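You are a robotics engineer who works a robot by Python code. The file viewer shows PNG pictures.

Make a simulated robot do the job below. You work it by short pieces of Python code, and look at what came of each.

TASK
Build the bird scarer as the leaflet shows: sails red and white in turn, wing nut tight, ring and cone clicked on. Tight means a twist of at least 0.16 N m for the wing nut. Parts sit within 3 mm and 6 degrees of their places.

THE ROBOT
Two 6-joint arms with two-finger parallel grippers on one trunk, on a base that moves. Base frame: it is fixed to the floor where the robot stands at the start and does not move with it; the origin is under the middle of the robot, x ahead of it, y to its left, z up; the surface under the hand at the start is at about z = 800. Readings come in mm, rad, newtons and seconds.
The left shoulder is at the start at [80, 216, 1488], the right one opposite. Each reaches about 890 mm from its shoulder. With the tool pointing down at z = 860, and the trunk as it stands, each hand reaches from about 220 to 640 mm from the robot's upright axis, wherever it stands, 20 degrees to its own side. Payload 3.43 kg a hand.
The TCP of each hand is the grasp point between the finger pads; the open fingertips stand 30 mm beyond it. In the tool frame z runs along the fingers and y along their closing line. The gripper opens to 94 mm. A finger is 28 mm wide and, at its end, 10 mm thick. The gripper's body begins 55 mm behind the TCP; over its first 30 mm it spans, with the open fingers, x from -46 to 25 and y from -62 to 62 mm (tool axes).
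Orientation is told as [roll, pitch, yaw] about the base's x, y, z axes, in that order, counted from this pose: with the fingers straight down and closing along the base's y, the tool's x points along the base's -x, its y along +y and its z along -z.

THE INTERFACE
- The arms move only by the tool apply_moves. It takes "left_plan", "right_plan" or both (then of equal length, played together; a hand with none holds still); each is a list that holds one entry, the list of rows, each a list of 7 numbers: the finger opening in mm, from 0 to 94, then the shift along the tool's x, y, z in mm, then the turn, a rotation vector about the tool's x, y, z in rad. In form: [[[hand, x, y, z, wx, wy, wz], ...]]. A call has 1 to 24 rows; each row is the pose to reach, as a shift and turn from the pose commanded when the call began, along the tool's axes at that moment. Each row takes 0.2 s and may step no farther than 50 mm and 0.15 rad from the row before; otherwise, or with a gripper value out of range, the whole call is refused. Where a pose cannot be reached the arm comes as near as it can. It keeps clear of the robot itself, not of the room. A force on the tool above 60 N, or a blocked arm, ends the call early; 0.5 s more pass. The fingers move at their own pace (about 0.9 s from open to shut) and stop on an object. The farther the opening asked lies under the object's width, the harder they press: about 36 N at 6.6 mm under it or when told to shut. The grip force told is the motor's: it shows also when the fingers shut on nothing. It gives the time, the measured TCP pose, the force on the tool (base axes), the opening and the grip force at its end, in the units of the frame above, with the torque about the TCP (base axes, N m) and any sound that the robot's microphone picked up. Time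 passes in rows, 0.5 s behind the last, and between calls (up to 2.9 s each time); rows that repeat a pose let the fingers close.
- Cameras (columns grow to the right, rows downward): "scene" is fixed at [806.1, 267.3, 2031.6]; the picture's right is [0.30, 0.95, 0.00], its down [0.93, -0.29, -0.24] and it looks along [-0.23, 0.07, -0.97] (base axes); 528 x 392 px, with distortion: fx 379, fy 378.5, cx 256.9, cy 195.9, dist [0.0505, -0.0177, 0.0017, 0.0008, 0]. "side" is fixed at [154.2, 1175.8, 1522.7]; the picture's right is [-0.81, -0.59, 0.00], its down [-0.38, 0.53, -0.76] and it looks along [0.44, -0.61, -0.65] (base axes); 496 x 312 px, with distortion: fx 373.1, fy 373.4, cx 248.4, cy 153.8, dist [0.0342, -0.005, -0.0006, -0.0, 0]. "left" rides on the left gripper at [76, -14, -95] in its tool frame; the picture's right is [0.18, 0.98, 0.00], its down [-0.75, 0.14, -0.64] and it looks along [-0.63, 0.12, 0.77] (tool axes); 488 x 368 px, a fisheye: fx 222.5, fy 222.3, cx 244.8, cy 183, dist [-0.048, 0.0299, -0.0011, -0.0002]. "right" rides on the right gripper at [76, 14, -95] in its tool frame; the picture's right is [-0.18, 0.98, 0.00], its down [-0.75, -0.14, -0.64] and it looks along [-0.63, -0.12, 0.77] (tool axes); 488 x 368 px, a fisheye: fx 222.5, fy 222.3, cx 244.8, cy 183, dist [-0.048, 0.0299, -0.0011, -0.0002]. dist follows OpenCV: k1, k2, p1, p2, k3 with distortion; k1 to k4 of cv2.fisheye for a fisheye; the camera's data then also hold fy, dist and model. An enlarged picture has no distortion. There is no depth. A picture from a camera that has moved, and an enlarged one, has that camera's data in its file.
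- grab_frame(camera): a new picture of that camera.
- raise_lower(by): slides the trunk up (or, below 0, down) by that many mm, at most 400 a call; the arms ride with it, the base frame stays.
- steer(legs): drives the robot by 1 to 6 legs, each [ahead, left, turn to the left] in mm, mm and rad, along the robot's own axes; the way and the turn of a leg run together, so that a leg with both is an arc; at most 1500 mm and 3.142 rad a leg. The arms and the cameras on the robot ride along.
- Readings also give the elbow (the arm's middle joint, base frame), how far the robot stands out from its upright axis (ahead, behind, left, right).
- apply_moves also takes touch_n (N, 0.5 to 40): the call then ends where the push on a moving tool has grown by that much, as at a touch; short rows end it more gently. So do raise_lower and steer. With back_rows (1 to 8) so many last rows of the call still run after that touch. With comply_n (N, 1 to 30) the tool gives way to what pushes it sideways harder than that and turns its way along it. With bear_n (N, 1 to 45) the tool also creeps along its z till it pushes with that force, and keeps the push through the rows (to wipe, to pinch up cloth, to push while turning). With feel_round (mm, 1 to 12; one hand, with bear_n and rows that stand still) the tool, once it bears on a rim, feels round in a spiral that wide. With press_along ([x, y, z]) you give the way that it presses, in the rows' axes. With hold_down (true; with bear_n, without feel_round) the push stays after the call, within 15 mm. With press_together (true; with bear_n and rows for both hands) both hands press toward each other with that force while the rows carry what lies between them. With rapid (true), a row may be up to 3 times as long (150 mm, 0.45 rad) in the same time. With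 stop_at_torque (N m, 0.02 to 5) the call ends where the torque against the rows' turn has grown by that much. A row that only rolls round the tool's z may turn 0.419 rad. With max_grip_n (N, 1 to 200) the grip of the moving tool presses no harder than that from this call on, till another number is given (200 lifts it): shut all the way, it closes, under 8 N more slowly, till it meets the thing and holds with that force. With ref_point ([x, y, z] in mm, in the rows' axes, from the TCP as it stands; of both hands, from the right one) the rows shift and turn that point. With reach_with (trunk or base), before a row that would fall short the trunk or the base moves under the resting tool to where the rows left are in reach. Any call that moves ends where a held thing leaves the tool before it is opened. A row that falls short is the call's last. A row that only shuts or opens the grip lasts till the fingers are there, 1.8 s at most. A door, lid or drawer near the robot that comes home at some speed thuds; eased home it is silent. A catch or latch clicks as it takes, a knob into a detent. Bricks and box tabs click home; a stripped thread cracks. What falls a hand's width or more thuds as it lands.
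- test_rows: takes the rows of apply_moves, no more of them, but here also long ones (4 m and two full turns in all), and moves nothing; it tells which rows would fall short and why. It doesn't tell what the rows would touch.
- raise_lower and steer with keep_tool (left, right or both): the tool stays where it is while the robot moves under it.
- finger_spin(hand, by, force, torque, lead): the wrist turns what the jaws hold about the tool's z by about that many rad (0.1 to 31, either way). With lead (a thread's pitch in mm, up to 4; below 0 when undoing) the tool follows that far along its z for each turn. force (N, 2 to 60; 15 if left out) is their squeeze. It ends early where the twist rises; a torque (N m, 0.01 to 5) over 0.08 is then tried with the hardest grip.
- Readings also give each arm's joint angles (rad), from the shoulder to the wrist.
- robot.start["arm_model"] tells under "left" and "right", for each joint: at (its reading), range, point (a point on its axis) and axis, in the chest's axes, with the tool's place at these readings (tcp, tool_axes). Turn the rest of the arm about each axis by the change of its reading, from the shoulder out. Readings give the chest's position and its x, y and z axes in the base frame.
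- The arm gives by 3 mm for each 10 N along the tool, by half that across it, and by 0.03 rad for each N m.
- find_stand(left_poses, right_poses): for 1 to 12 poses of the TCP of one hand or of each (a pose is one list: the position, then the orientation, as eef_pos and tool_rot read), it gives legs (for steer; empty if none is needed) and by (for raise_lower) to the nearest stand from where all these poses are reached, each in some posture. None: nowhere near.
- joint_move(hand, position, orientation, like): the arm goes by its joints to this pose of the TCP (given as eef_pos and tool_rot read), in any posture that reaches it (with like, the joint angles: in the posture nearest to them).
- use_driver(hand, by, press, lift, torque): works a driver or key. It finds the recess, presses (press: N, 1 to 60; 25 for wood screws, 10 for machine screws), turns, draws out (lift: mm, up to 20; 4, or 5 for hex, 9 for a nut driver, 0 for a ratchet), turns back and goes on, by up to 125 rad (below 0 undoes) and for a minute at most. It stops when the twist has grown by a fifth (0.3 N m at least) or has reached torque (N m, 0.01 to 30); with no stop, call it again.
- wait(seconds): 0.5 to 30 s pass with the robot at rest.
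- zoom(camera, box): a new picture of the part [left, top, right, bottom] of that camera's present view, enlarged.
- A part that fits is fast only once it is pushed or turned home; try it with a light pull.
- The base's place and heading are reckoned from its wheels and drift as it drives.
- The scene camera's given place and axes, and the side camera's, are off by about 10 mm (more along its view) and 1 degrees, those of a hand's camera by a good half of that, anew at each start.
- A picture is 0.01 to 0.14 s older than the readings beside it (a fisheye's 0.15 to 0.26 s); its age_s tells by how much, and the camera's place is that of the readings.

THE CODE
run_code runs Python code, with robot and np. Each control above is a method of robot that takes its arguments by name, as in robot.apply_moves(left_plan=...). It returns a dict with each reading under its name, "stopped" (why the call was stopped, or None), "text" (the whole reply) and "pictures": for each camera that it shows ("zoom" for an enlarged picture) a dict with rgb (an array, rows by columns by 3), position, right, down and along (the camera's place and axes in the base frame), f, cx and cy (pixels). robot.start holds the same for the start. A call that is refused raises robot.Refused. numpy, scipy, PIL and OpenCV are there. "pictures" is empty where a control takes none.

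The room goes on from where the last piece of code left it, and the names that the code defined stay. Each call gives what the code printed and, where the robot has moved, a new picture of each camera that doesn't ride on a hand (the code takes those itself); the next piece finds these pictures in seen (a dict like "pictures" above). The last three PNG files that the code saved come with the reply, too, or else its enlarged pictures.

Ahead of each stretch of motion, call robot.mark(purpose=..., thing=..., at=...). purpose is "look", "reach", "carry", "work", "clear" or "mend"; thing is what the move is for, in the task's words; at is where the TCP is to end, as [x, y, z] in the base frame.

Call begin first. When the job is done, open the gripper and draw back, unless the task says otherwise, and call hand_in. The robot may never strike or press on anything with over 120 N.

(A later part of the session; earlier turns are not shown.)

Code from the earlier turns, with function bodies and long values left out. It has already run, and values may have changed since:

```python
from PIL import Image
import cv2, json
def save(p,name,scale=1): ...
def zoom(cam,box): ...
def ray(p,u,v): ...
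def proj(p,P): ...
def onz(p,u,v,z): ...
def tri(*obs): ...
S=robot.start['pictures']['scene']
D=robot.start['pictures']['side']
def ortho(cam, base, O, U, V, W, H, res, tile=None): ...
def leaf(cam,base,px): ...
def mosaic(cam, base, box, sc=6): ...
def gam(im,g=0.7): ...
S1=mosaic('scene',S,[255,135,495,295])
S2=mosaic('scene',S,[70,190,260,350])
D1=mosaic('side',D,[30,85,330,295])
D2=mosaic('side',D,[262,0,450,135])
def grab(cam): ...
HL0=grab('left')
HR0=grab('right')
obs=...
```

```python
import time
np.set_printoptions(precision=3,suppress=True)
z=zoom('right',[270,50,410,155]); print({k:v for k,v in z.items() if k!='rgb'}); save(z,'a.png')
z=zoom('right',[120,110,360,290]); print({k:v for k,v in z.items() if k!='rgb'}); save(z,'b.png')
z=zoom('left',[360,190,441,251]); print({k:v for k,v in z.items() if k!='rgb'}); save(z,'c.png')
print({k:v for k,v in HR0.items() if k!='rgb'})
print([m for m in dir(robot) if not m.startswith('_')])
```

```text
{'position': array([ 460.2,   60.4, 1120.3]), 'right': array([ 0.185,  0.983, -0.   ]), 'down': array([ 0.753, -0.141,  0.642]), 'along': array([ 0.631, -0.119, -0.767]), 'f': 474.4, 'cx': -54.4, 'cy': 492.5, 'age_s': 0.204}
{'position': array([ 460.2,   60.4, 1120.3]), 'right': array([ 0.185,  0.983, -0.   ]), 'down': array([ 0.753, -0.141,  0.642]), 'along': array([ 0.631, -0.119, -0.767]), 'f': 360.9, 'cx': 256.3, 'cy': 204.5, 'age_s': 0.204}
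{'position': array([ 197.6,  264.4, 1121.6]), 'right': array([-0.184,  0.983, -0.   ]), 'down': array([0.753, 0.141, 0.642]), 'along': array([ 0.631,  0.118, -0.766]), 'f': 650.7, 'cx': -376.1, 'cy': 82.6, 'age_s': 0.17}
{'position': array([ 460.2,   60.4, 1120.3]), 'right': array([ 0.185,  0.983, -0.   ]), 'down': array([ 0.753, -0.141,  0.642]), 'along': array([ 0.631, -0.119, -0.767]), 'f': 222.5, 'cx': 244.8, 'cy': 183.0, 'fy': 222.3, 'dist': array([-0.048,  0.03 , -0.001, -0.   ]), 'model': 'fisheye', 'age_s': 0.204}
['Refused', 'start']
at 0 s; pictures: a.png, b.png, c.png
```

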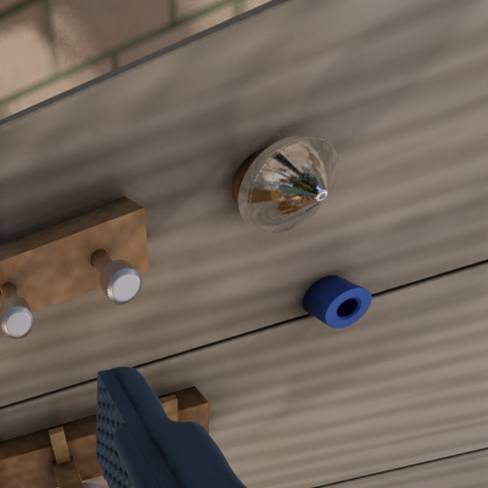

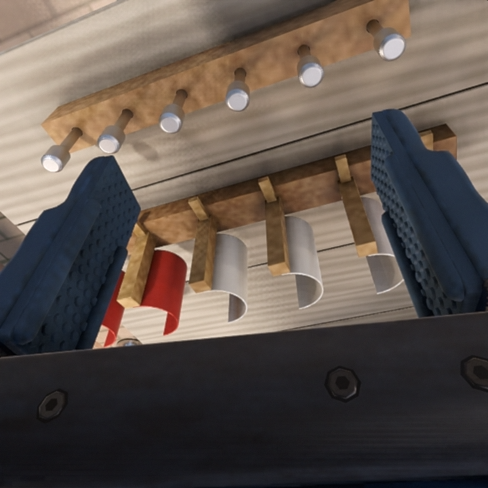

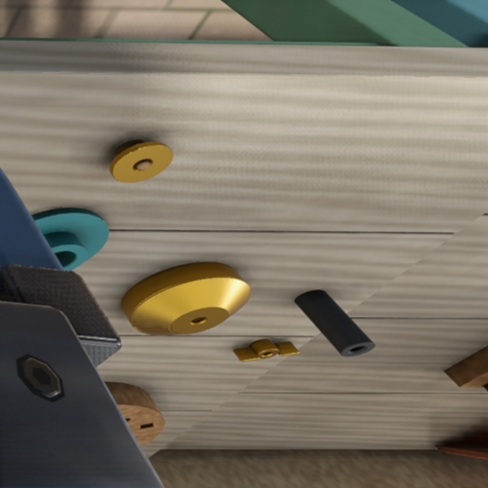

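```python
lib=r'''
import numpy as np, cv2, pickle
from PIL import Image, ImageDraw
from scipy.spatial.transform import Rotation as Rot
from scipy.optimize import least_squares
from scipy.ndimage import map_coordinates, gaussian_filter, gaussian_filter1d
def nrm(v): v=np.array(v,float); return v/np.linalg.norm(v)
def orth(R):
    u,s,vt=np.linalg.svd(R); return u@vt
def rv(w): return Rot.from_rotvec(w).as_matrix()
def lg(R): return Rot.from_matrix(R).as_rotvec()
R00=np.diag([-1.,1,-1])
def rpy2R(e): return Rot.from_euler('xyz',e).as_matrix()@R00
def R2rpy(R): return Rot.from_matrix(R@R00.T).as_euler('xyz')
def camR(p): return orth(np.array([p['right'],p['down'],p['along']],float).T)
def pose_of(V,cal=None):
    c=(cal if cal is not None else CAL)[V['key']]
    R=V['R0']@rv(c[3:6])@V['Rv']; t=V['p0']+V['R0']@c[:3]
    if V.get('pre'):
        d=(cal if cal is not None else CAL)['drift']; Rz=rv([0,0,d[2]])
        R=Rz@R; t=Rz@t+[d[0],d[1],0]
    return R,t
def vproj(V,P,cal=None):
    R,t=pose_of(V,cal); c=(np.atleast_2d(np.array(P,float))-t)@R
    return np.stack([V['f']*c[:,0]/c[:,2]+V['cx'],V['f']*c[:,1]/c[:,2]+V['cy']],-1)
def vray(V,uv,cal=None):
    R,t=pose_of(V,cal); uv=np.atleast_2d(np.array(uv,float))
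    d=np.stack([(uv[:,0]-V['cx'])/V['f'],(uv[:,1]-V['cy'])/V['f'],np.ones(len(uv))],-1)@R.T
    return t,d/np.linalg.norm(d,axis=1)[:,None]
def vz(V,uv,z):
    o,d=vray(V,uv); P=o+d*((z-o[2])/d[:,2])[:,None]; return P[0] if np.ndim(uv)==1 else P
def vplane(V,uv,P0,n):
    o,d=vray(V,uv); n=np.array(n,float); P=o+d*(((np.array(P0)-o)@n)/(d@n))[:,None]; return P[0] if np.ndim(uv)==1 else P
def vtri(*obs):
    A=np.zeros((3,3));b=np.zeros(3);rs=[]
    for V,uv in obs:
        o,d=vray(V,uv); d=d[0]; M=np.eye(3)-np.outer(d,d); A+=M;b+=M@o; rs.append((o,M))
    X=np.linalg.solve(A,b); return X,np.array([np.linalg.norm(M@(X-o)) for o,M in rs])
def basepic(cam):
    return robot.grab_frame(camera=cam)['pictures'][cam]
def view(cam,target,size=(500,500),span=None,f=None,up=None,zf=6.,base=None,reps=1):
    """virtual pinhole picture aimed at target (world); span = mm across the width at the target"""
    b=base if base is not None else basepic(cam)
    h,w=b['rgb'].shape[:2]
    V={'key':cam,'R0':camR(b),'p0':np.array(b['position'],float),'Rv':np.eye(3)}
    R,t=pose_of(V)
    a=R.T@(np.array(target,float)-t); dist=np.linalg.norm(a); a/=dist
    dn=np.array([0,1.,0]) if up is None else -(R.T@np.array(up,float))
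    r=nrm(np.cross(dn,a)); dn=np.cross(a,r)
    V['Rv']=np.array([r,dn,a]).T
    W,H=size
    V['f']=f if f else (W*dist/span if span else b['f']*zf); V['cx']=(W-1)/2;V['cy']=(H-1)/2
    xs,ys=np.meshgrid(np.arange(W),np.arange(H))
    d=np.stack([(xs-V['cx'])/V['f'],(ys-V['cy'])/V['f'],np.ones(xs.shape)],-1).reshape(-1,3)@V['Rv'].T
    hand=cam in('left','right')
    dd=d[np.random.RandomState(0).choice(len(d),4000)]
    dd=np.vstack([dd,d[[0,W-1,-1,-W]]])
    bb=dict(b); bb['position']=np.zeros(3); bb['right'],bb['down'],bb['along']=np.eye(3)
    uv=proj(bb,dd)
    ok=(uv[:,0]>0)&(uv[:,0]<w)&(uv[:,1]>0)&(uv[:,1]<h)&(dd[:,2]>0.2)
    out=np.zeros((len(d),3));ws=np.zeros(len(d))
    if ok.any():
        uv=uv[ok]
        if hand: uv=np.stack([b['f']*dd[ok,0]/dd[ok,2]+b['cx'],b['f']*dd[ok,1]/dd[ok,2]+b['cy']],-1) if HANDPIN else uv
        tw,th=(w/zf,w/zf) if hand else (w/zf,h/zf)
        u0,v0=uv.min(0)-2;u1,v1=uv.max(0)+2
        def cen(a0,a1,t):
            n=max(1,int(np.ceil((a1-a0-t)/(t*.75)))+1)
            return [(a0+a1)/2] if n==1 else np.linspace(a0+t/2,a1-t/2,n)
        for cu in cen(u0,u1,tw):
            for cv in cen(v0,v1,th):
                a_=min(max(cu-tw/2,0),w-tw);b_=min(max(cv-th/2,0),h-th)
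                if not((uv[:,0]>a_)&(uv[:,0]<a_+tw)&(uv[:,1]>b_)&(uv[:,1]<b_+th)).any(): continue
                for _ in range(reps):
                    try: z=zoom(cam,[a_,b_,a_+tw,b_+th])
                    except Exception as e: continue
                    zh,zw=z['rgb'].shape[:2]
                    dz=np.maximum(d[:,2],1e-3)
                    qx=(z['f']*d[:,0]/dz+z['cx']+PO).astype(np.float32); qy=(z['f']*d[:,1]/dz+z['cy']+PO).astype(np.float32)
                    wt=np.clip(np.minimum(np.minimum(qx,zw-1-qx),np.minimum(qy,zh-1-qy))-1,0,30)
                    src=z['rgb']
                    if z['f']>1.5*V['f']: src=cv2.GaussianBlur(src,(0,0),0.4*z['f']/V['f'])
                    im=cv2.remap(src,qx.reshape(H,W),qy.reshape(H,W),cv2.INTER_CUBIC)
                    out+=im.reshape(-1,3)*wt[:,None]; ws+=wt
    V['rgb']=(out/np.maximum(ws,1e-6)[:,None]).reshape(H,W,3).clip(0,255).astype(np.uint8)
    return V
def show(items,name='a.png',g=0.75,cols=None):
    ims=[]
    for it in items:
        im=it['rgb'] if isinstance(it,dict) else it
        ims.append((255*(im/255.)**g).astype(np.uint8))
    cols=cols or len(ims)
    rows=[ims[i:i+cols] for i in range(0,len(ims),cols)]
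    Wd=max(sum(i.shape[1] for i in r) for r in rows); Ht=sum(max(i.shape[0] for i in r) for r in rows)
    o=np.zeros((Ht,Wd,3),np.uint8); y=0
    for r in rows:
        x=0
        for i in r: o[y:y+i.shape[0],x:x+i.shape[1]]=i; x+=i.shape[1]
        y+=max(i.shape[0] for i in r)
    Image.fromarray(o).save(name)
'''
open('lib.py','w').write(lib); exec(lib)
HANDPIN=False; PO=0.0
CAL={k:np.zeros(6) for k in ['scene','side','left','right']}; CAL['drift']=np.zeros(3)
for bx in ([200,140,281,221],[203.5,143.5,284.8,224.8],[320,60,401,141],[60,150,141,231]):
    z=zoom('right',bx); print(z['f'],z['cx'],z['cy'],z['rgb'].shape, proj(HR0,z['position']+1000*ray(z,0,0)[1]),proj(HR0,z['position']+1000*ray(z,487,487)[1]))
for bx in ([200,140,288,205.3],[212.9,163.2,300.9,228.5]):
    z=zoom('scene',bx); print(z['f'],z['cx'],z['cy'],z['rgb'].shape, proj(S,z['position']+1000*ray(z,0,0)[1]))
t0=time.time()
VR0=view('right',[590,90,830],(1500,1000),f=800,zf=4); VR0['pre']=True
VL0=view('left',[600,760,810],(900,700),f=1300); VL0['pre']=True
VL0b=view('left',[560,330,830],(1000,500),f=1100); VL0b['pre']=True
print(time.time()-t0)
show([VR0],'a.png');show([VL0],'b.png');show([VL0b],'c.png')
```

```text
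1300.3 270.2 259.4 (488, 488, 3) [[199.955 139.958]] [[281.126 221.063]]
1300.3 247.7 236.9 (488, 488, 3) [[203.495 143.502]] [[284.718 224.642]]
743.4 -266.7 615.8 (488, 488, 3) [[308.606  35.818]] [[416.852 153.629]]
749.5 869.6 207.6 (488, 488, 3) [[ 59.571 138.795]] [[144.759 255.975]]
2276.0 341.2 335.9 (393, 528, 3) [[200.022 139.99 ]]
2276.0 263.9 196.5 (393, 528, 3) [[212.947 163.221]]
29.945359706878662
at 0 s; pictures: a.png, b.png, c.png
```

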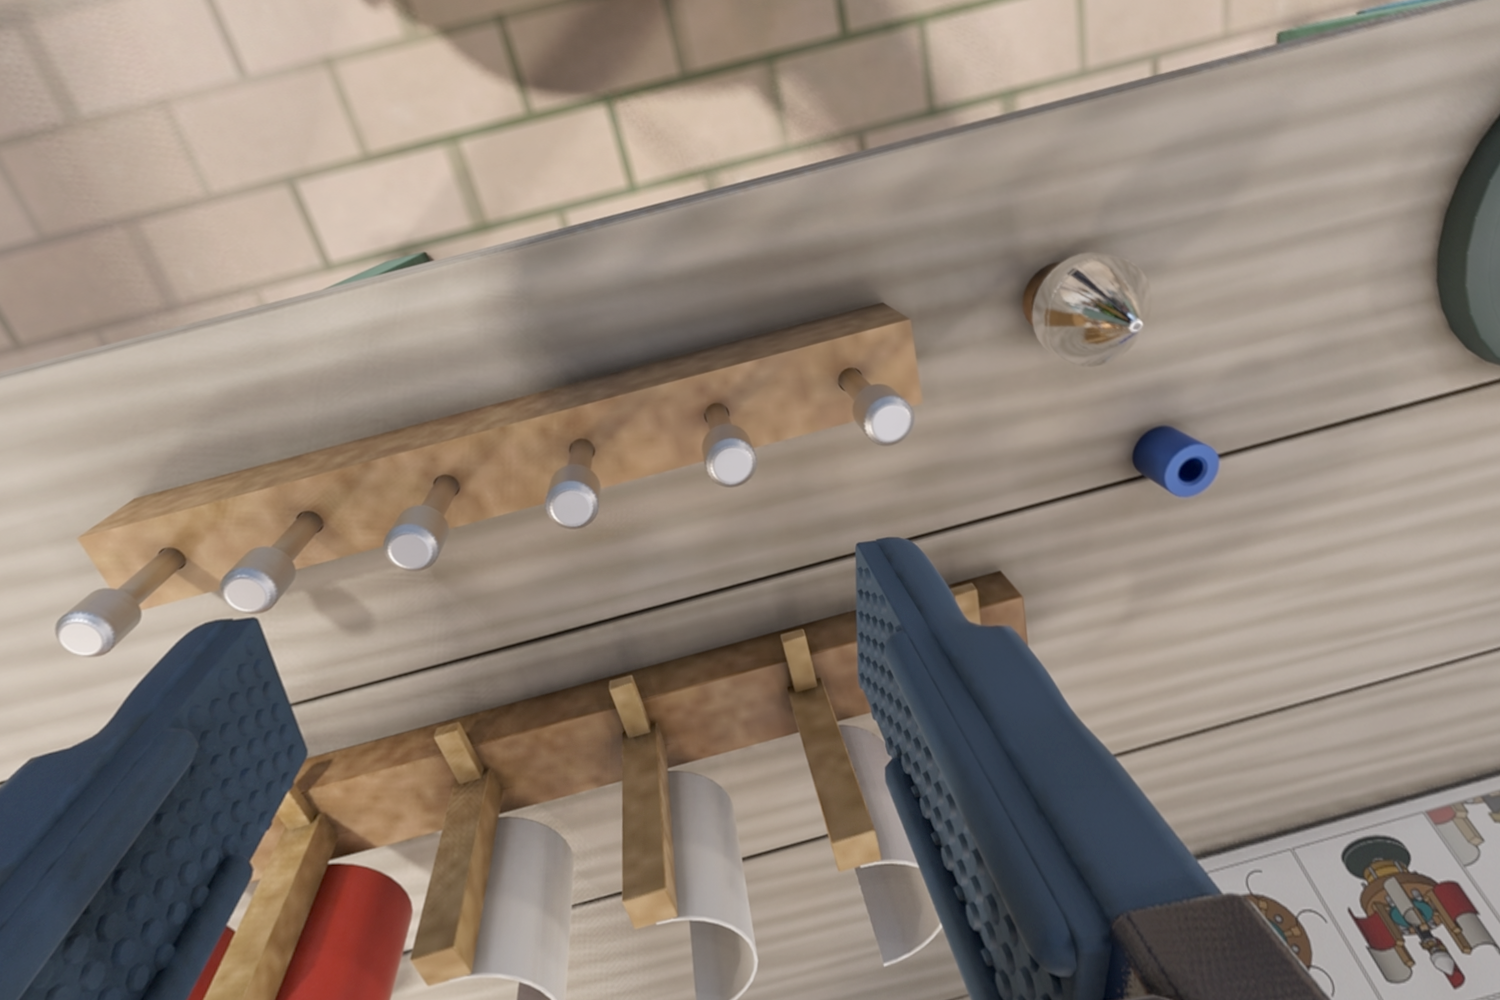

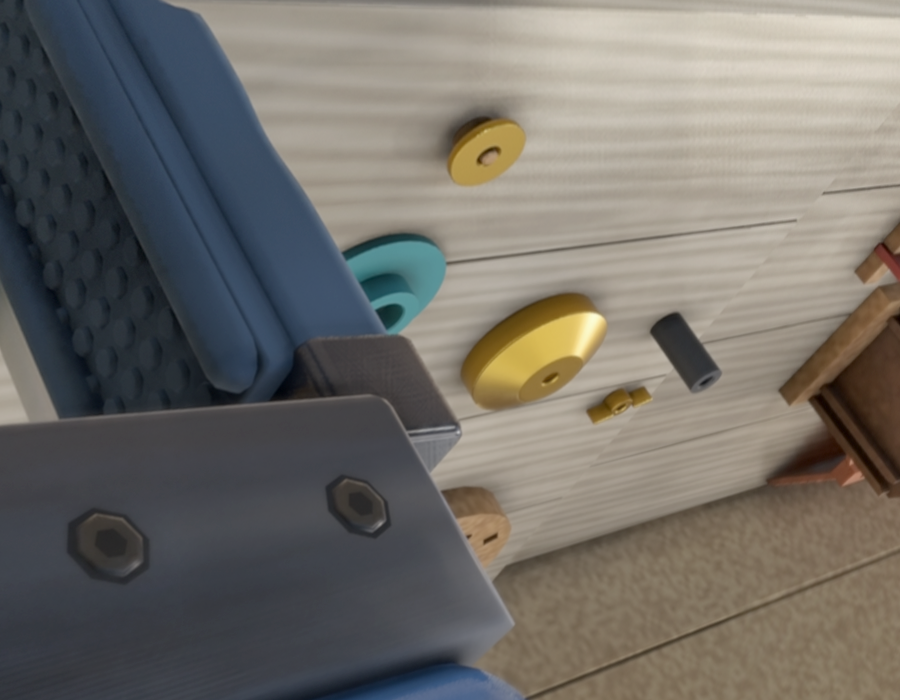

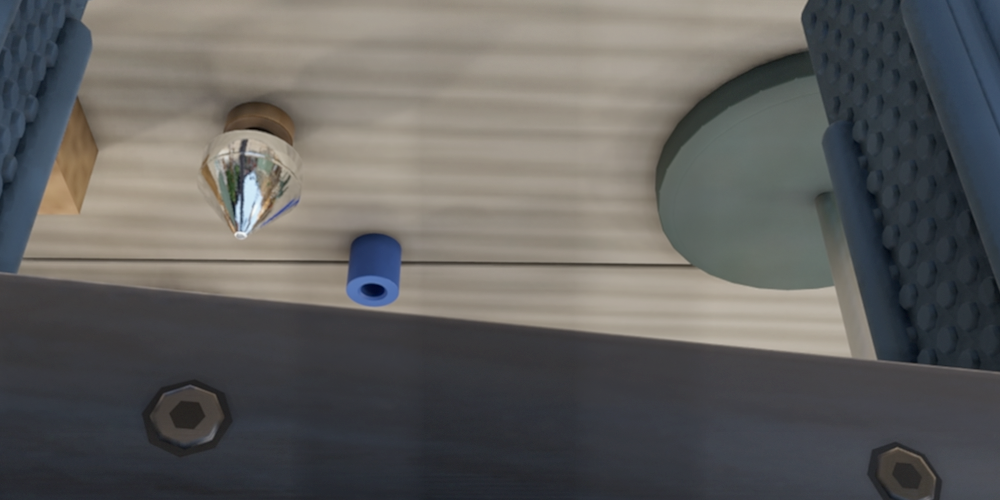

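```python
def toV(M,key):
    return {'key':key,'R0':camR(M),'p0':np.array(M['position'],float),'Rv':np.eye(3),'f':M['f'],'cx':M['cx'],'cy':M['cy'],'rgb':M['rgb']}
vS1,vS2,vD1,vD2=toV(S1,'scene'),toV(S2,'scene'),toV(D1,'side'),toV(D2,'side')
mp={id(S1):vS1,id(S2):vS2,id(D1):vD1,id(D2):vD2}
OBS={k:[(mp[id(p)],np.array([u,v],float),1.0) for p,u,v in o] for k,o in obs.items()}
def add(k,V,u,v,s=1.0): OBS.setdefault(k,[]).append((V,np.array([u,v],float),s))
for i,uv in enumerate([(888,421),(731,463),(572,505),(411,548),(246,593),(83,636)]): add('pin%d'%i,VR0,*uv)
add('cone',VR0,1135,325);add('blue',VR0,1192,469);add('cone',VL0b,241,235);add('blue',VL0b,373,290)
add('washer',VL0,489,158);add('bell',VL0,549,378);add('spA',VL0,706,381);add('nut',VL0,620,407)
add('sail2',VR0,651,909,2);add('sail3',VR0,444,965,2)
sq=[((1112,585),(438,732)),((1240,596),(268,802)),((1311,713),(146,743)),((1251,821),(198,623)),((1120,809),(357,563)),((1051,691),(474,613))]
rd=[((1177,597),(353,762)),((1271,657),(212,767)),((1276,764),(180,681)),((1186,810),(281,597)),((1090,748),(411,592)),((1087,641),(450,671))]
for i,(a,b) in enumerate(sq): add('sq%d'%i,vS1,*a);add('sq%d'%i,vD1,*b)
for i,(a,b) in enumerate(rd): add('rd%d'%i,vS1,*a);add('rd%d'%i,vD1,*b)
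SAMEZ=[['pin%d'%i for i in range(6)],['sail%d'%i for i in range(6)],['sq%d'%i for i in range(6)]+['rd%d'%i for i in range(6)],['spA','spB'],['tab1','tab2']]
VERT=[('rodtop','rodbase')]
EXTRA=[]
def BA(verbose=True,keys=('scene','side','left','right')):
    global CAL,PT
    names=list(OBS)
    X0=np.array([PT[k] if k in PT else (vtri(*[(V,uv) for V,uv,s in OBS[k]])[0]) for k in names])
    x0=np.concatenate([np.concatenate([CAL[k] for k in keys]),CAL['drift'],X0.ravel()])
    nc=6*len(keys)+3
    def unpack(x):
        cal=dict(CAL); 
        for i,k in enumerate(keys): cal[k]=x[6*i:6*i+6]
        cal['drift']=x[nc-3:nc]
        return cal,dict(zip(names,x[nc:].reshape(-1,3)))
    byV={}
    for k in names:
        for V,uv,s in OBS[k]: byV.setdefault(id(V),[V,[],[],[]]); e=byV[id(V)]; e[1].append(k);e[2].append(uv);e[3].append(s)
    def res(x,det=False):
        cal,P=unpack(x); r=[]; D_=[]
        for V,ks,uvs,ss in byV.values():
            e=(vproj(V,[P[k] for k in ks],cal)-np.array(uvs))/np.array(ss)[:,None]; r.append(e.ravel())
            if det: D_+= [(k,V['key'],V.get('name',''),ee) for k,ee in zip(ks,e)]
        for k in keys:
            sg=np.array([7,7,12,.012,.012,.012]) if k in('scene','side') else np.array([3,3,3,.007,.007,.007])
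            r.append(cal[k]/sg)
        r.append(cal['drift']/DRIFTSIG)
        for g in SAMEZ:
            z=np.array([P[k][2] for k in g]); r.append((z-z.mean())/0.3)
        for a,b in VERT: r.append((P[a]-P[b])[:2]/0.5)
        for fn in EXTRA: r.append(np.ravel(fn(cal,P)))
        return D_ if det else np.concatenate(r)
    sc=np.concatenate([np.tile([1,1,1,.001,.001,.001],len(keys)),[1,1,.001],np.ones(X0.size)])
    sol=least_squares(res,x0,x_scale=sc,loss='soft_l1',f_scale=2.)
    CAL,PT2=unpack(sol.x); PT.update(PT2)
    cov=np.linalg.pinv((sol.jac*sc).T@(sol.jac*sc)); sd=np.sqrt(np.diag(cov))
    if verbose:
        for i,k in enumerate(keys): print(k,CAL[k][:3].round(2),(CAL[k][3:]*1000).round(1),'sd',sd[6*i:6*i+6].round(1))
        print('drift',CAL['drift'],'rms',np.sqrt(np.mean(sol.fun**2)).round(2))
        for k,c,n,e in res(sol.x,True):
            if np.abs(e).max()>2.5: print('  big',k,c,n,e.round(1))
    return dict(zip(names,sd[nc:].reshape(-1,3)))
PT={};DRIFTSIG=np.array([.01,.01,1e-5])
sd=BA()
np.set_printoptions(precision=1,suppress=True)
for k in PT: print(k,PT[k],sd[k])
```

```text
scene [-0.05 -2.04  9.35] [  5.6   0.5 -21.6] sd [3.6 3.8 7.2 2.6 2.4 3.8]
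side [ -1.17  -5.47 -10.24] [-0.2 13.2 -3.4] sd [4.7 3.7 7.5 1.8 3.3 3.1]
left [-1.98 -0.48 -4.37] [-2.9  0.5  8. ] sd [2.4 2.4 2.9 4.2 3.5 3.3]
right [ 2.91 -0.43  4.55] [ 1.2 -4.6  0.3] sd [2.6 2.3 3.  4.4 4.1 3.4]
drift [ 0. -0. -0.] rms 0.63
  big tab1 scene  [-5.2 -2.6]
  big tab1 side  [-2.7 -0.8]
rodtop [ 513.6  457.8 1033.7] [2.7 2.9 2.8]
rodbase [513.5 457.7 822.9] [2.8 3.  3.6]
washer [458.5 675.2 820.3] [3.  4.  3.5]
ring [564.4 678.4 823.6] [3.2 4.2 3.6]
bell [612.6 837.8 832.5] [3.7 5.2 3.6]
spA [599.8 962.1 854.1] [3.9 5.9 3.5]
spB [741.2 673.8 854.1] [3.9 4.4 3.5]
nut [680.1 983.3 815.5] [4.2 6.2 3.8]
boss [860.  896.6 853.5] [4.8 5.8 3.7]
leafBL [802.1 710.4 809.3] [4.2 4.7 3.8]
tab1 [ 659.5 1027.3  803.3] [4.3 6.5 3.9]
tab2 [ 818.2 1051.4  803.5] [4.9 6.8 3.9]
cone [528.6 222.9 864.3] [2.8 2.5 3.3]
blue [601.2 276.7 830.8] [3.  2.6 3.6]
pin0 [543.4 129.1 890.9] [2.9 2.5 3.2]
pin1 [550.9  80.  891.1] [2.9 2.6 3.2]
pin2 [558.4  31.  891. ] [3.  2.8 3.2]
pin3 [566.  -17.9 891.1] [3.1 3.  3.3]
pin4 [573.9 -67.7 891. ] [3.2 3.2 3.3]
pin5 [ 581.3 -116.4  891.1] [3.3 3.5 3.3]
sail0 [680.8 183.5 914.5] [3.4 2.7 3.2]
sail1 [691.5 110.  914.6] [3.5 2.8 3.2]
sail2 [702.9  35.9 914.6] [3.6 3.  3.2]
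sail3 [714.2 -37.5 914.5] [3.8 3.3 3.2]
sail4 [ 725.3 -112.1  914.5] [3.9 3.6 3.2]
sail5 [ 736.7 -186.2  914.5] [4.1 4.  3.2]
tip0 [744.8 194.2 911.7] [3.7 2.8 3.3]
tip5 [ 801.8 -175.5  911.4] [4.4 4.1 3.4]
sq0 [793.1 886.1 828.3] [4.4 5.7 3.7]
sq1 [817.5 949.3 828.3] [4.7 6.1 3.7]
sq2 [884.4 959.9 828.3] [5.  6.3 3.7]
sq3 [927.  907.2 828.3] [5.2 6.  3.7]
sq4 [902.6 844.2 828.4] [4.9 5.6 3.7]
sq5 [836.1 833.4 828.3] [4.6 5.4 3.7]
rd0 [808.2 916.6 828.3] [4.6 5.9 3.7]
rd1 [851.6 951.7 828.3] [4.8 6.2 3.7]
rd2 [903.6 931.6 828.3] [5.1 6.1 3.7]
rd3 [912.2 876.8 828.3] [5.  5.8 3.7]
rd4 [869.  841.4 828.3] [4.7 5.5 3.7]
rd5 [816.9 861.6 828.3] [4.5 5.6 3.7]
at 0 s; pictures: none, as the robot has not moved
```

```python
Bside=basepic('side');Bscene=basepic('scene')
def sv(P,span=100,size=(400,400),cam='side',reps=1): return view(cam,P,size,span=span,up=[0,0,1] if cam=='side' else [1,0,0],base=Bside if cam=='side' else Bscene,reps=reps)
vs={k:sv(PT[k]+[0,0,dz],reps=2) for k,dz in [('rodtop',-25),('spB',-20),('bell',-10),('washer',0),('ring',-5),('boss',-15),('nut',0),('cone',-25),('blue',-10),('pin0',-35)]}
show(list(vs.values()),'a.png',cols=5)
for k,V in vs.items():
    o,d=vray(V,[200,200]); print(k,'elev',np.degrees(np.arcsin(-d[0,2])).round(1))
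vs2={k:sv(PT[k]+[0,0,dz],cam='scene',reps=2) for k,dz in [('rodtop',-25),('spB',-20),('bell',-10),('washer',0),('ring',-5),('boss',-15),('nut',0),('cone',-25),('blue',-10),('sail0',-35)]}
show(list(vs2.values()),'b.png',cols=5)
```

```text
rodtop elev 33.0
spB elev 42.0
bell elev 51.1
washer elev 50.4
ring elev 47.8
boss elev 42.4
nut elev 51.9
cone elev 34.0
blue elev 35.3
pin0 elev 31.2
at 0 s; pictures: a.png, b.png
```

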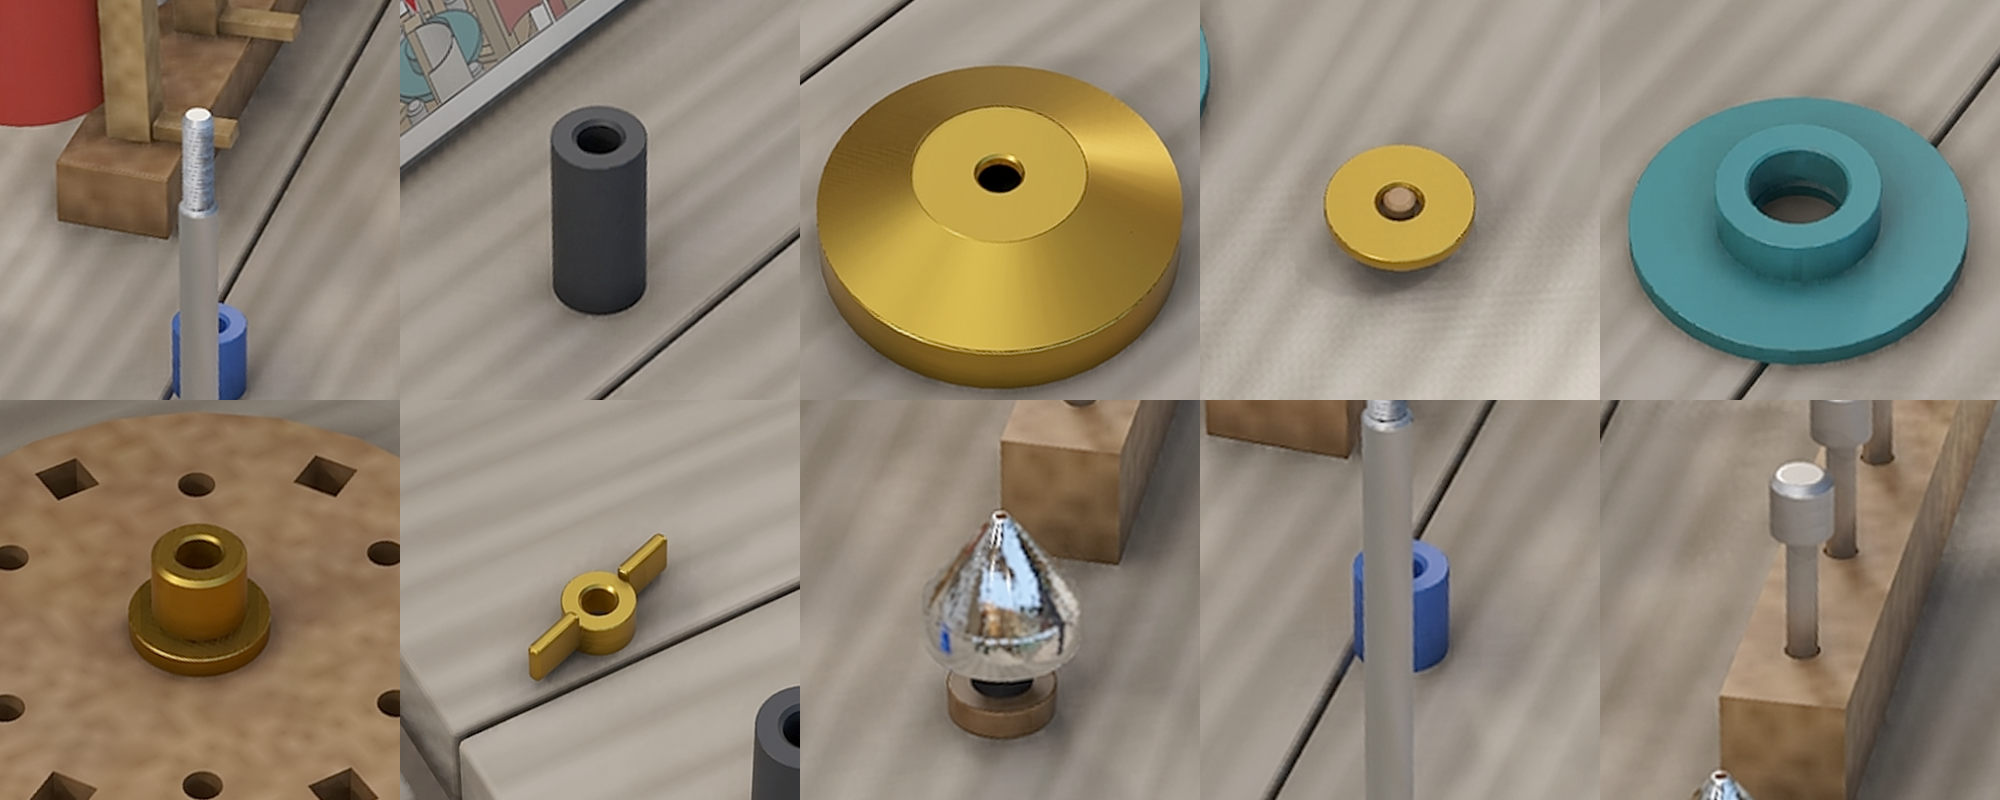

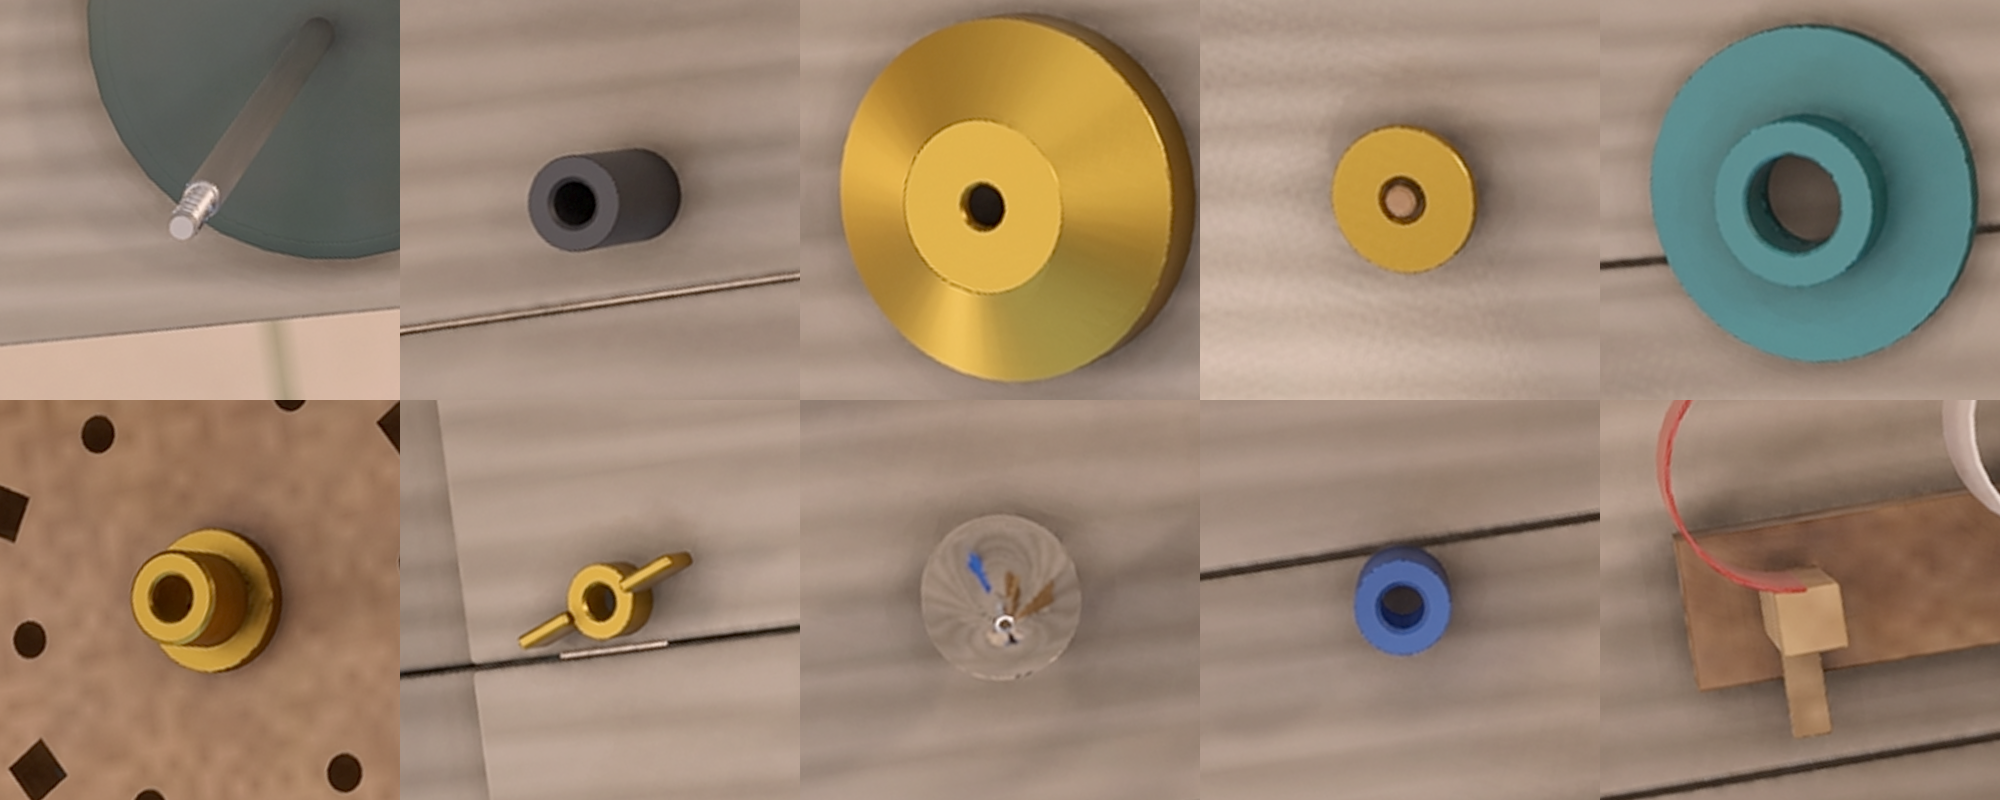

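```python
A1=view('scene',[100,60,500],(800,700),f=379*3,up=[1,0,0],zf=3,base=Bscene)
A2=view('side',[150,60,450],(700,700),f=373*2.6,up=[0,0,1],zf=3,base=Bside)
show([A1,A2],'a.png')
def draw(V,polys,col=(255,0,0),im=None,pts=False):
    im=V['rgb'].copy() if im is None else im
    for P in polys:
        q=vproj(V,P)
        if pts:
            for a in q: cv2.circle(im,(int(round(a[0]*16)),int(round(a[1]*16))),24,col,-1,cv2.LINE_AA,4)
        else: cv2.polylines(im,[np.round(q*16).astype(np.int32)],False,col,1,cv2.LINE_AA,4)
    return im
def boxl(lo,hi):
    c=np.array([[x,y,z] for x in(lo[0],hi[0]) for y in(lo[1],hi[1]) for z in(lo[2],hi[2])],float)
    return [c[[0,1,3,2,0]],c[[4,5,7,6,4]],c[[0,4]],c[[1,5]],c[[2,6]],c[[3,7]]]
def handlines(p,R,gap,hand):
    s=-1 if hand=='left' else 1
    L=boxl([-14,gap/2,-40],[14,gap/2+10,30])+boxl([-14,-gap/2-10,-40],[14,-gap/2,30])+boxl([-46,-62,-85],[25,62,-55])+boxl([74,14*s-2,-97],[78,14*s+2,-93])
    return [l@R.T+p for l in L]
st=robot.start
ims=[]
for h in('left','right'):
    p=np.array(st[h+'_eef_pos']);R=rpy2R(st[h+'_tool_rot'])
    V=view('side',p+[-20,0,60],(600,700),span=260,up=[0,0,1],base=Bside); ims.append(draw(V,handlines(p,R,94,h)))
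p=np.array(st['left_eef_pos']);R=rpy2R(st['left_tool_rot'])
V=view('scene',p+[-20,0,60],(600,700),span=260,up=[0,0,1],base=Bscene); ims.append(draw(V,handlines(p,R,94,'left')))
show(ims,'b.png')
```

```text
at 0 s; pictures: a.png, b.png
```

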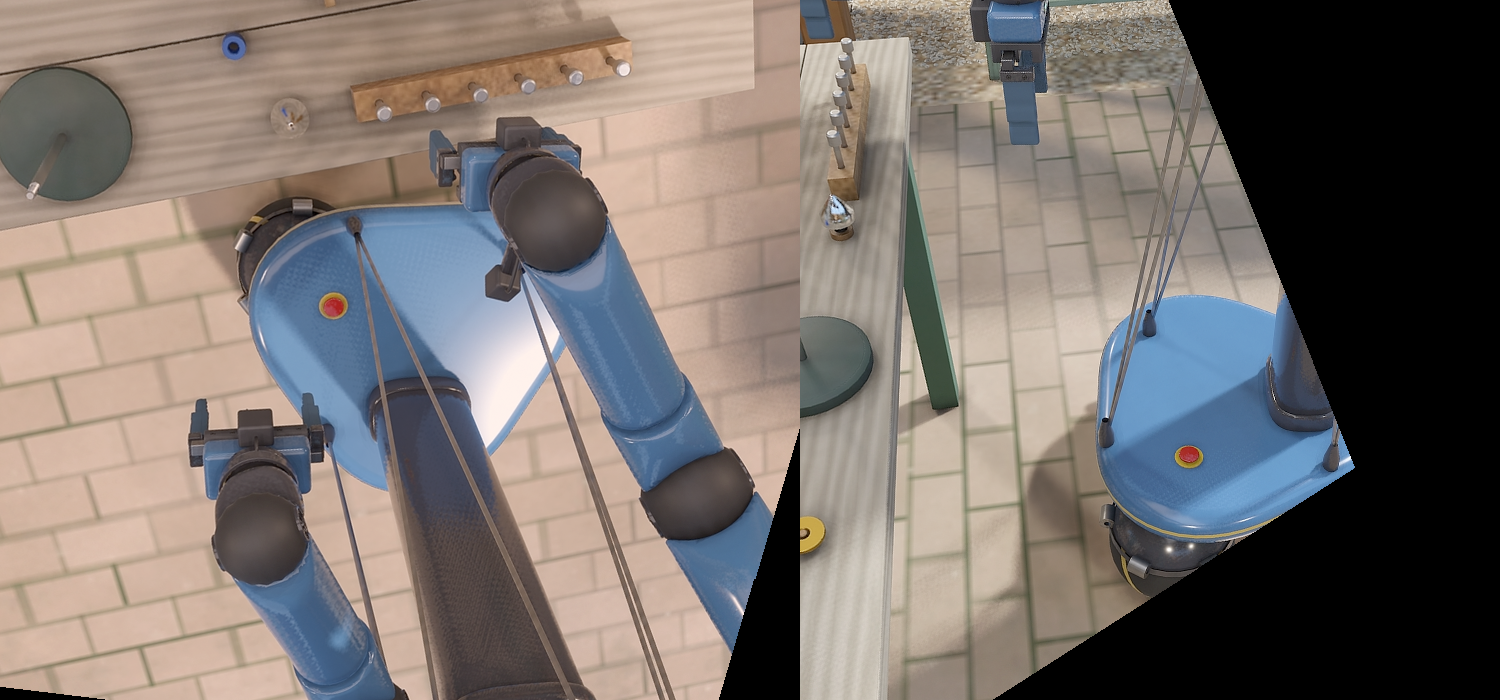

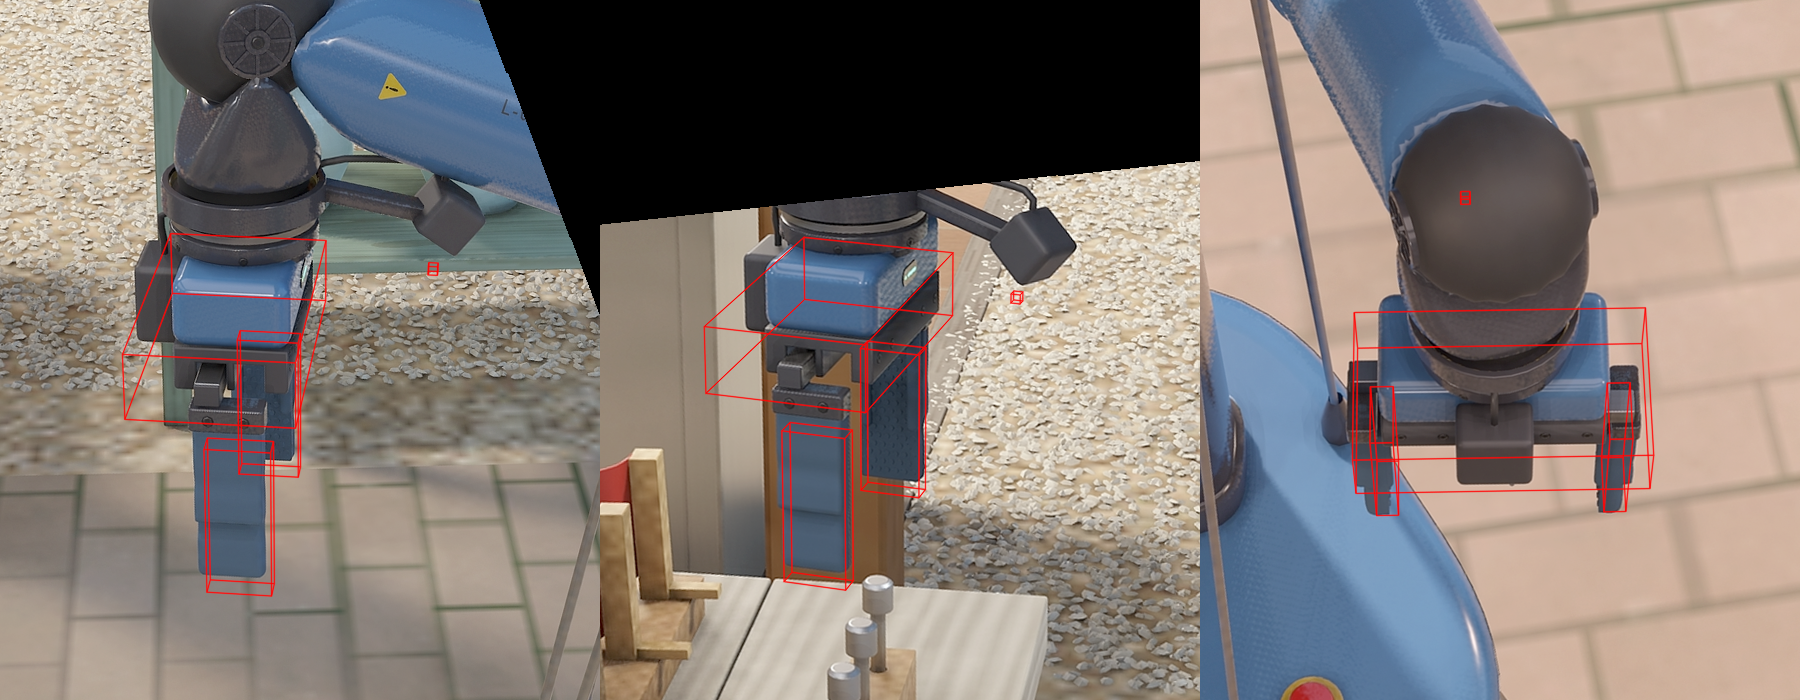

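```python
Vl=view('side',np.array(st['left_eef_pos'])+[-20,0,60],(600,700),span=260,up=[0,0,1],base=Bside)
Vr=view('side',np.array(st['right_eef_pos'])+[-20,0,60],(600,700),span=260,up=[0,0,1],base=Bside)
Vls=V
FIX=[] # (V,uv,point in the start frame,sigma px)
def tp(h,q): return np.array(st[h+'_eef_pos'])+rpy2R(st[h+'_tool_rot'])@np.array(q,float)
FIX+=[(Vl,(232,576),tp('left',[0,56,29.5]),2.5),(Vr,(212,571),tp('right',[0,56,29.5]),2.5),(Vls,(179,513),tp('left',[-13.5,52,29.5]),3),(Vls,(412,510),tp('left',[-13.5,-52,29.5]),3)]
def fixres(cal,P):
    d=cal['drift'];Rz=rv([0,0,d[2]])
    return np.concatenate([(vproj(V,Rz@X+[d[0],d[1],0],cal)[0]-uv)/s for V,uv,X,s in FIX])
EXTRA=[fixres]
sd=BA(); print(fixres(CAL,PT))
for k in ['rodtop','rodbase','spB','boss','sail5','tab2','washer']: print(k,PT[k],sd[k])
a=vtri((A1,(355,226)),(A2,(306,432)));print('anchor',a)
# stays: intersect planes
def planeof(V,a,b):
    o,d=vray(V,[a,b]); return o,nrm(np.cross(d[0],d[1]))
for s1,s2 in [(((357,240),(437,699)),((311,418),(403,80))),(((360,240),(570,695)),((310,418),(387,60)))]:
    o1,n1=planeof(A1,*s1);o2,n2=planeof(A2,*s2)
    for z in (400,800,1200):
        print(z,np.linalg.solve([n1,n2,[0,0,1]],[n1@o1,n2@o2,z]))
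print('edge',vz(A1,(0,228),800),vz(A1,(752,89),800))
print('base',vz(A1,(400,205),330),vz(A1,(300,198),150))
print('legs',vz(A2,(145,405),0))
```

```text
scene [ 1.5 -1.2  4.2] [  5.7   0.8 -21.4] sd [2.9 3.3 5.3 2.5 2.3 3.1]
side [ -3.7   1.8 -18.3] [-0.2 13.1 -2.9] sd [4.1 2.  5.  1.7 2.8 2.6]
left [-0.8 -4.5 -3.4] [0.2 1.9 8.8] sd [2.1 2.  1.7 4.  3.1 2.9]
right [ 2.  -3.7  7.3] [ 2.7 -5.2  0.4] sd [2.2 1.5 1.4 4.3 3.8 3. ]
drift [ 0. -0. -0.] rms 6.78
  big tab1 scene  [-5.2 -2.6]
  big tab1 side  [-2.7 -0.8]
[  0.1   0.5   0.6   0.3  77.4  -1.  -75.7   1.3]
rodtop [ 512.9  460.9 1028.4] [1.4 1.8 1.4]
rodbase [512.9 460.8 815.5] [1.4 1.9 2. ]
spB [742.8 679.  847.3] [2.8 2.5 2.1]
boss [863.  904.1 846.7] [3.8 3.4 2.4]
sail5 [ 738.1 -189.6  907.9] [2.3 3.6 1.7]
tab2 [ 820.7 1060.5  796.3] [4.  4.1 2.6]
washer [457.4 680.6 813.2] [1.8 2.4 2. ]
anchor (array([221.7, 102.7, 283.9]), array([2.1, 2.1]))
400 [194.3 105.1 400. ]
800 [111.1 110.7 800. ]
1200 [  28.   116.2 1200. ]
400 [196.7  89.4 400. ]
800 [121.   39.7 800. ]
1200 [  45.2   -9.9 1200. ]
edge [410.8 540.2 800. ] [ 537.6 -301.3  800. ]
base [270.3  36.7 330. ] [233.4 184.2 150. ]
legs [ 584.2 -223.9    0. ]
at 0 s; pictures: 222_zoom.png, 223_zoom.png, 224_zoom.png
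```

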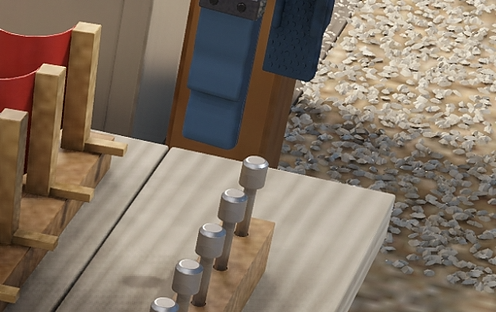

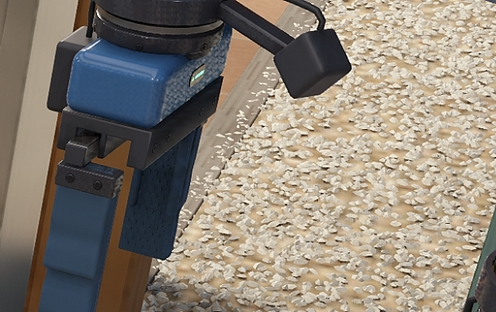

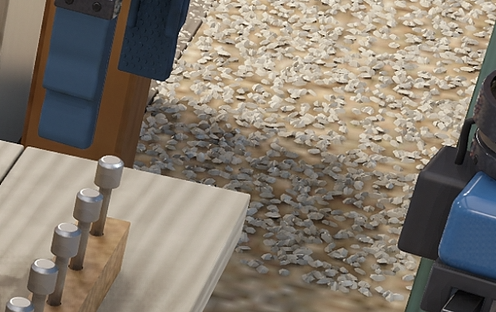

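```python
FIX[2]=(Vls,(179,513),tp('left',[-13.5,-52,29.5]),3);FIX[3]=(Vls,(412,510),tp('left',[-13.5,52,29.5]),3)
sd=BA(); print(fixres(CAL,PT))
def blank(): Image.new('RGB',(8,8)).save('z.png')
blank()
kin=r'''
AM=robot.start['arm_model']
JI=[0,1,3,4,5,6]
def fk(h,q,full=False):
    m=AM[h]; R=np.eye(3); t=np.zeros(3); pts=[];axs=[]
    for i in range(7):
        a=np.array(m['axis'][i]);p=np.array(m['point'][i])
        pts.append(R@p+t); axs.append(R@a)
        if i==2: continue
        Ri=rv(nrm(a)*(q[i]-m['at'][i])); t=t+R@(p-Ri@p); R=R@Ri
    P=R@np.array(m['tcp'])+t; Rt=R@orth(np.array(m['tool_axes']).T)
    return (P,Rt,np.array(pts),np.array(axs)) if full else (P,Rt)
def ik(h,P,R,q0,chest):
    cp,cR=chest; P=cR.T@(np.array(P)-cp); R=cR.T@R; q=np.array(q0,float); rg=np.array(AM[h]['range'])
    for it in range(60):
        p,r,pts,axs=fk(h,q,True)
        e=np.concatenate([P-p,200*lg(R@r.T)])
        if np.linalg.norm(e)<0.05: break
        J=np.array([np.concatenate([np.cross(axs[i],p-pts[i]),200*axs[i]]) for i in JI]).T
        dq=J.T@np.linalg.solve(J@J.T+25*np.eye(6),e); dq*=min(1,0.4/np.abs(dq).max())
        q[JI]+=dq; q=np.clip(q,rg[:,0],rg[:,1])
    return q,np.linalg.norm(e)
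def margin(h,q):
    rg=np.array(AM[h]['range']); return np.minimum(q-rg[:,0],rg[:,1]-q)[JI].min()
def Rz(a): return rv([0,0,a])
def toolR(yaw,tilt=0.):
    """yaw: heading of the tool's -x side (deg); tilt>0: fingers point toward that heading, camera under"""
    return Rz(np.radians(yaw))@rv([0,-np.radians(tilt),0])@R00
'''
open('kin.py','w').write(kin);exec(kin)
for h in('left','right'):
    print(fk(h,st[h+'_joint angles'])[0]+st['chest position'],st[h+'_eef_pos'])
print(toolR(0,45))
def seed(h,P,R,chest):
    cp,cR=chest; s=1 if h=='left' else -1
    w=cR.T@(np.array(P)-205*R[:,2]-cp)-[79.7,215.6*s,0]
    a=np.arctan2(w[1],w[0]); best=None
    for q5,q6 in((0,-1.2),(1.2,-1),(-1.2,-1)):
        for q7 in (0,2,-2):
            q,e=ik(h,P,R,[a*s,0.2,0,1.6,q5,q6,q7],chest)
            if e<0.1: return q,e
            if best is None or e<best[1]: best=(q,e)
    return best
np.set_printoptions(precision=2,suppress=True,linewidth=150)
def evalstand(x,y,th,z,poses):
    ch=(np.array([x,y,z]),Rz(th))
    for n,h,P,R in poses:
        q,e=seed(h,P,R,ch); el=ch[1]@fk(h,q,True)[2][3]+ch[0]
        print('%-8s'%n,h[0],'err %.1f'%e,'m %.2f'%margin(h,q),q[JI],el.round())
def Pz(k,z): return np.array([*PT[k][:2],z])
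poses=[('disc','left',Pz('boss',865),toolR(20)),('nut','left',Pz('nut',832),toolR(30)),('spA','left',Pz('spA',860),toolR(30)),('ring','left',Pz('ring',840),toolR(0)),
('rodV','left',Pz('rodtop',1110),toolR(0)),('rodVlo','left',Pz('rodtop',960),toolR(0)),
('sail5','right',Pz('sail5',915),toolR(9)),('pin0','right',Pz('pin0',905),toolR(9)),('rodV','right',Pz('rodtop',1110),toolR(0)),('rodVlo','right',Pz('rodtop',960)+[-68,0,0],toolR(0)),('cone','right',Pz('cone',860),toolR(0))]
evalstand(215,400,0.149,1300,poses)
```

```text
scene [ 1.4 -2.9  9.6] [  5.5   1.  -21.3] sd [2.8 3.2 5.3 2.5 2.3 3. ]
side [ -2.3   1.1 -14.1] [-0.1 13.2 -2.9] sd [3.9 2.  4.8 1.7 2.8 2.6]
left [-0.  -3.9 -2.6] [0.  1.8 8.7] sd [1.6 1.9 1.6 4.  3.1 2.8]
right [ 3.7 -4.5  6.7] [ 2.7 -5.   0.5] sd [1.8 1.5 1.1 4.3 3.8 2.9]
drift [ 0. -0. -0.] rms 0.64
  big tab1 scene  [-5.2 -2.7]
  big tab1 side  [-2.7 -0.8]
[ 0.5  0.7  0.2 -0.   1.1  0.3 -0.8  0. ]
[ 273.6  278.2 1025.6] [272.8, 278.4, 1024.9]
[ 537.2   46.7 1025.3] [536.3, 47.0, 1024.9]
[[-0.7  0.   0.7]
 [ 0.   1.   0. ]
 [-0.7  0.  -0.7]]
disc     l err 14.7 m 0.49 [ 0.28  0.98  0.54 -0.   -1.52 -0.08] [ 554.  760. 1130.]
nut      l err 0.0 m 0.27 [ 0.57  0.6   1.14 -0.   -1.73 -0.19] [ 439.  779. 1022.]
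spA      l err 0.0 m 0.05 [ 0.64  0.39  1.57 -0.   -1.96 -0.27] [383. 748. 979.]
ring     l err 8.0 m 0.00 [ 0.04 -0.08  2.12  0.   -2.01 -0.19] [268. 626. 936.]
rodV     l err 324.9 m 0.00 [-0.48  0.85  2.29  2.11 -2.01  2.43] [ 544.  530. 1090.]
rodVlo   l err 164.9 m 0.00 [-0.73  0.14  2.44  0.   -2.01  0.58] [335. 577. 946.]
sail5    r err 0.0 m 0.06 [ 0.9   0.67  1.28 -0.   -1.95 -0.91] [ 511.   25. 1038.]
pin0     r err 79.1 m 0.00 [ 0.45 -0.21  2.49 -0.   -2.01 -0.46] [288. 210. 938.]
rodV     r err 324.9 m 0.00 [-0.54  0.85  2.29  1.85 -2.01  2.54] [ 556.  387. 1090.]
rodVlo   r err 170.5 m 0.00 [-1.    0.12  2.49  0.   -2.01  1.15] [358. 270. 945.]
cone     r err 15.5 m 0.00 [ 0.02 -0.36  2.43 -0.   -2.01  0.13] [232. 186. 948.]
at 0 s; pictures: z.png
```

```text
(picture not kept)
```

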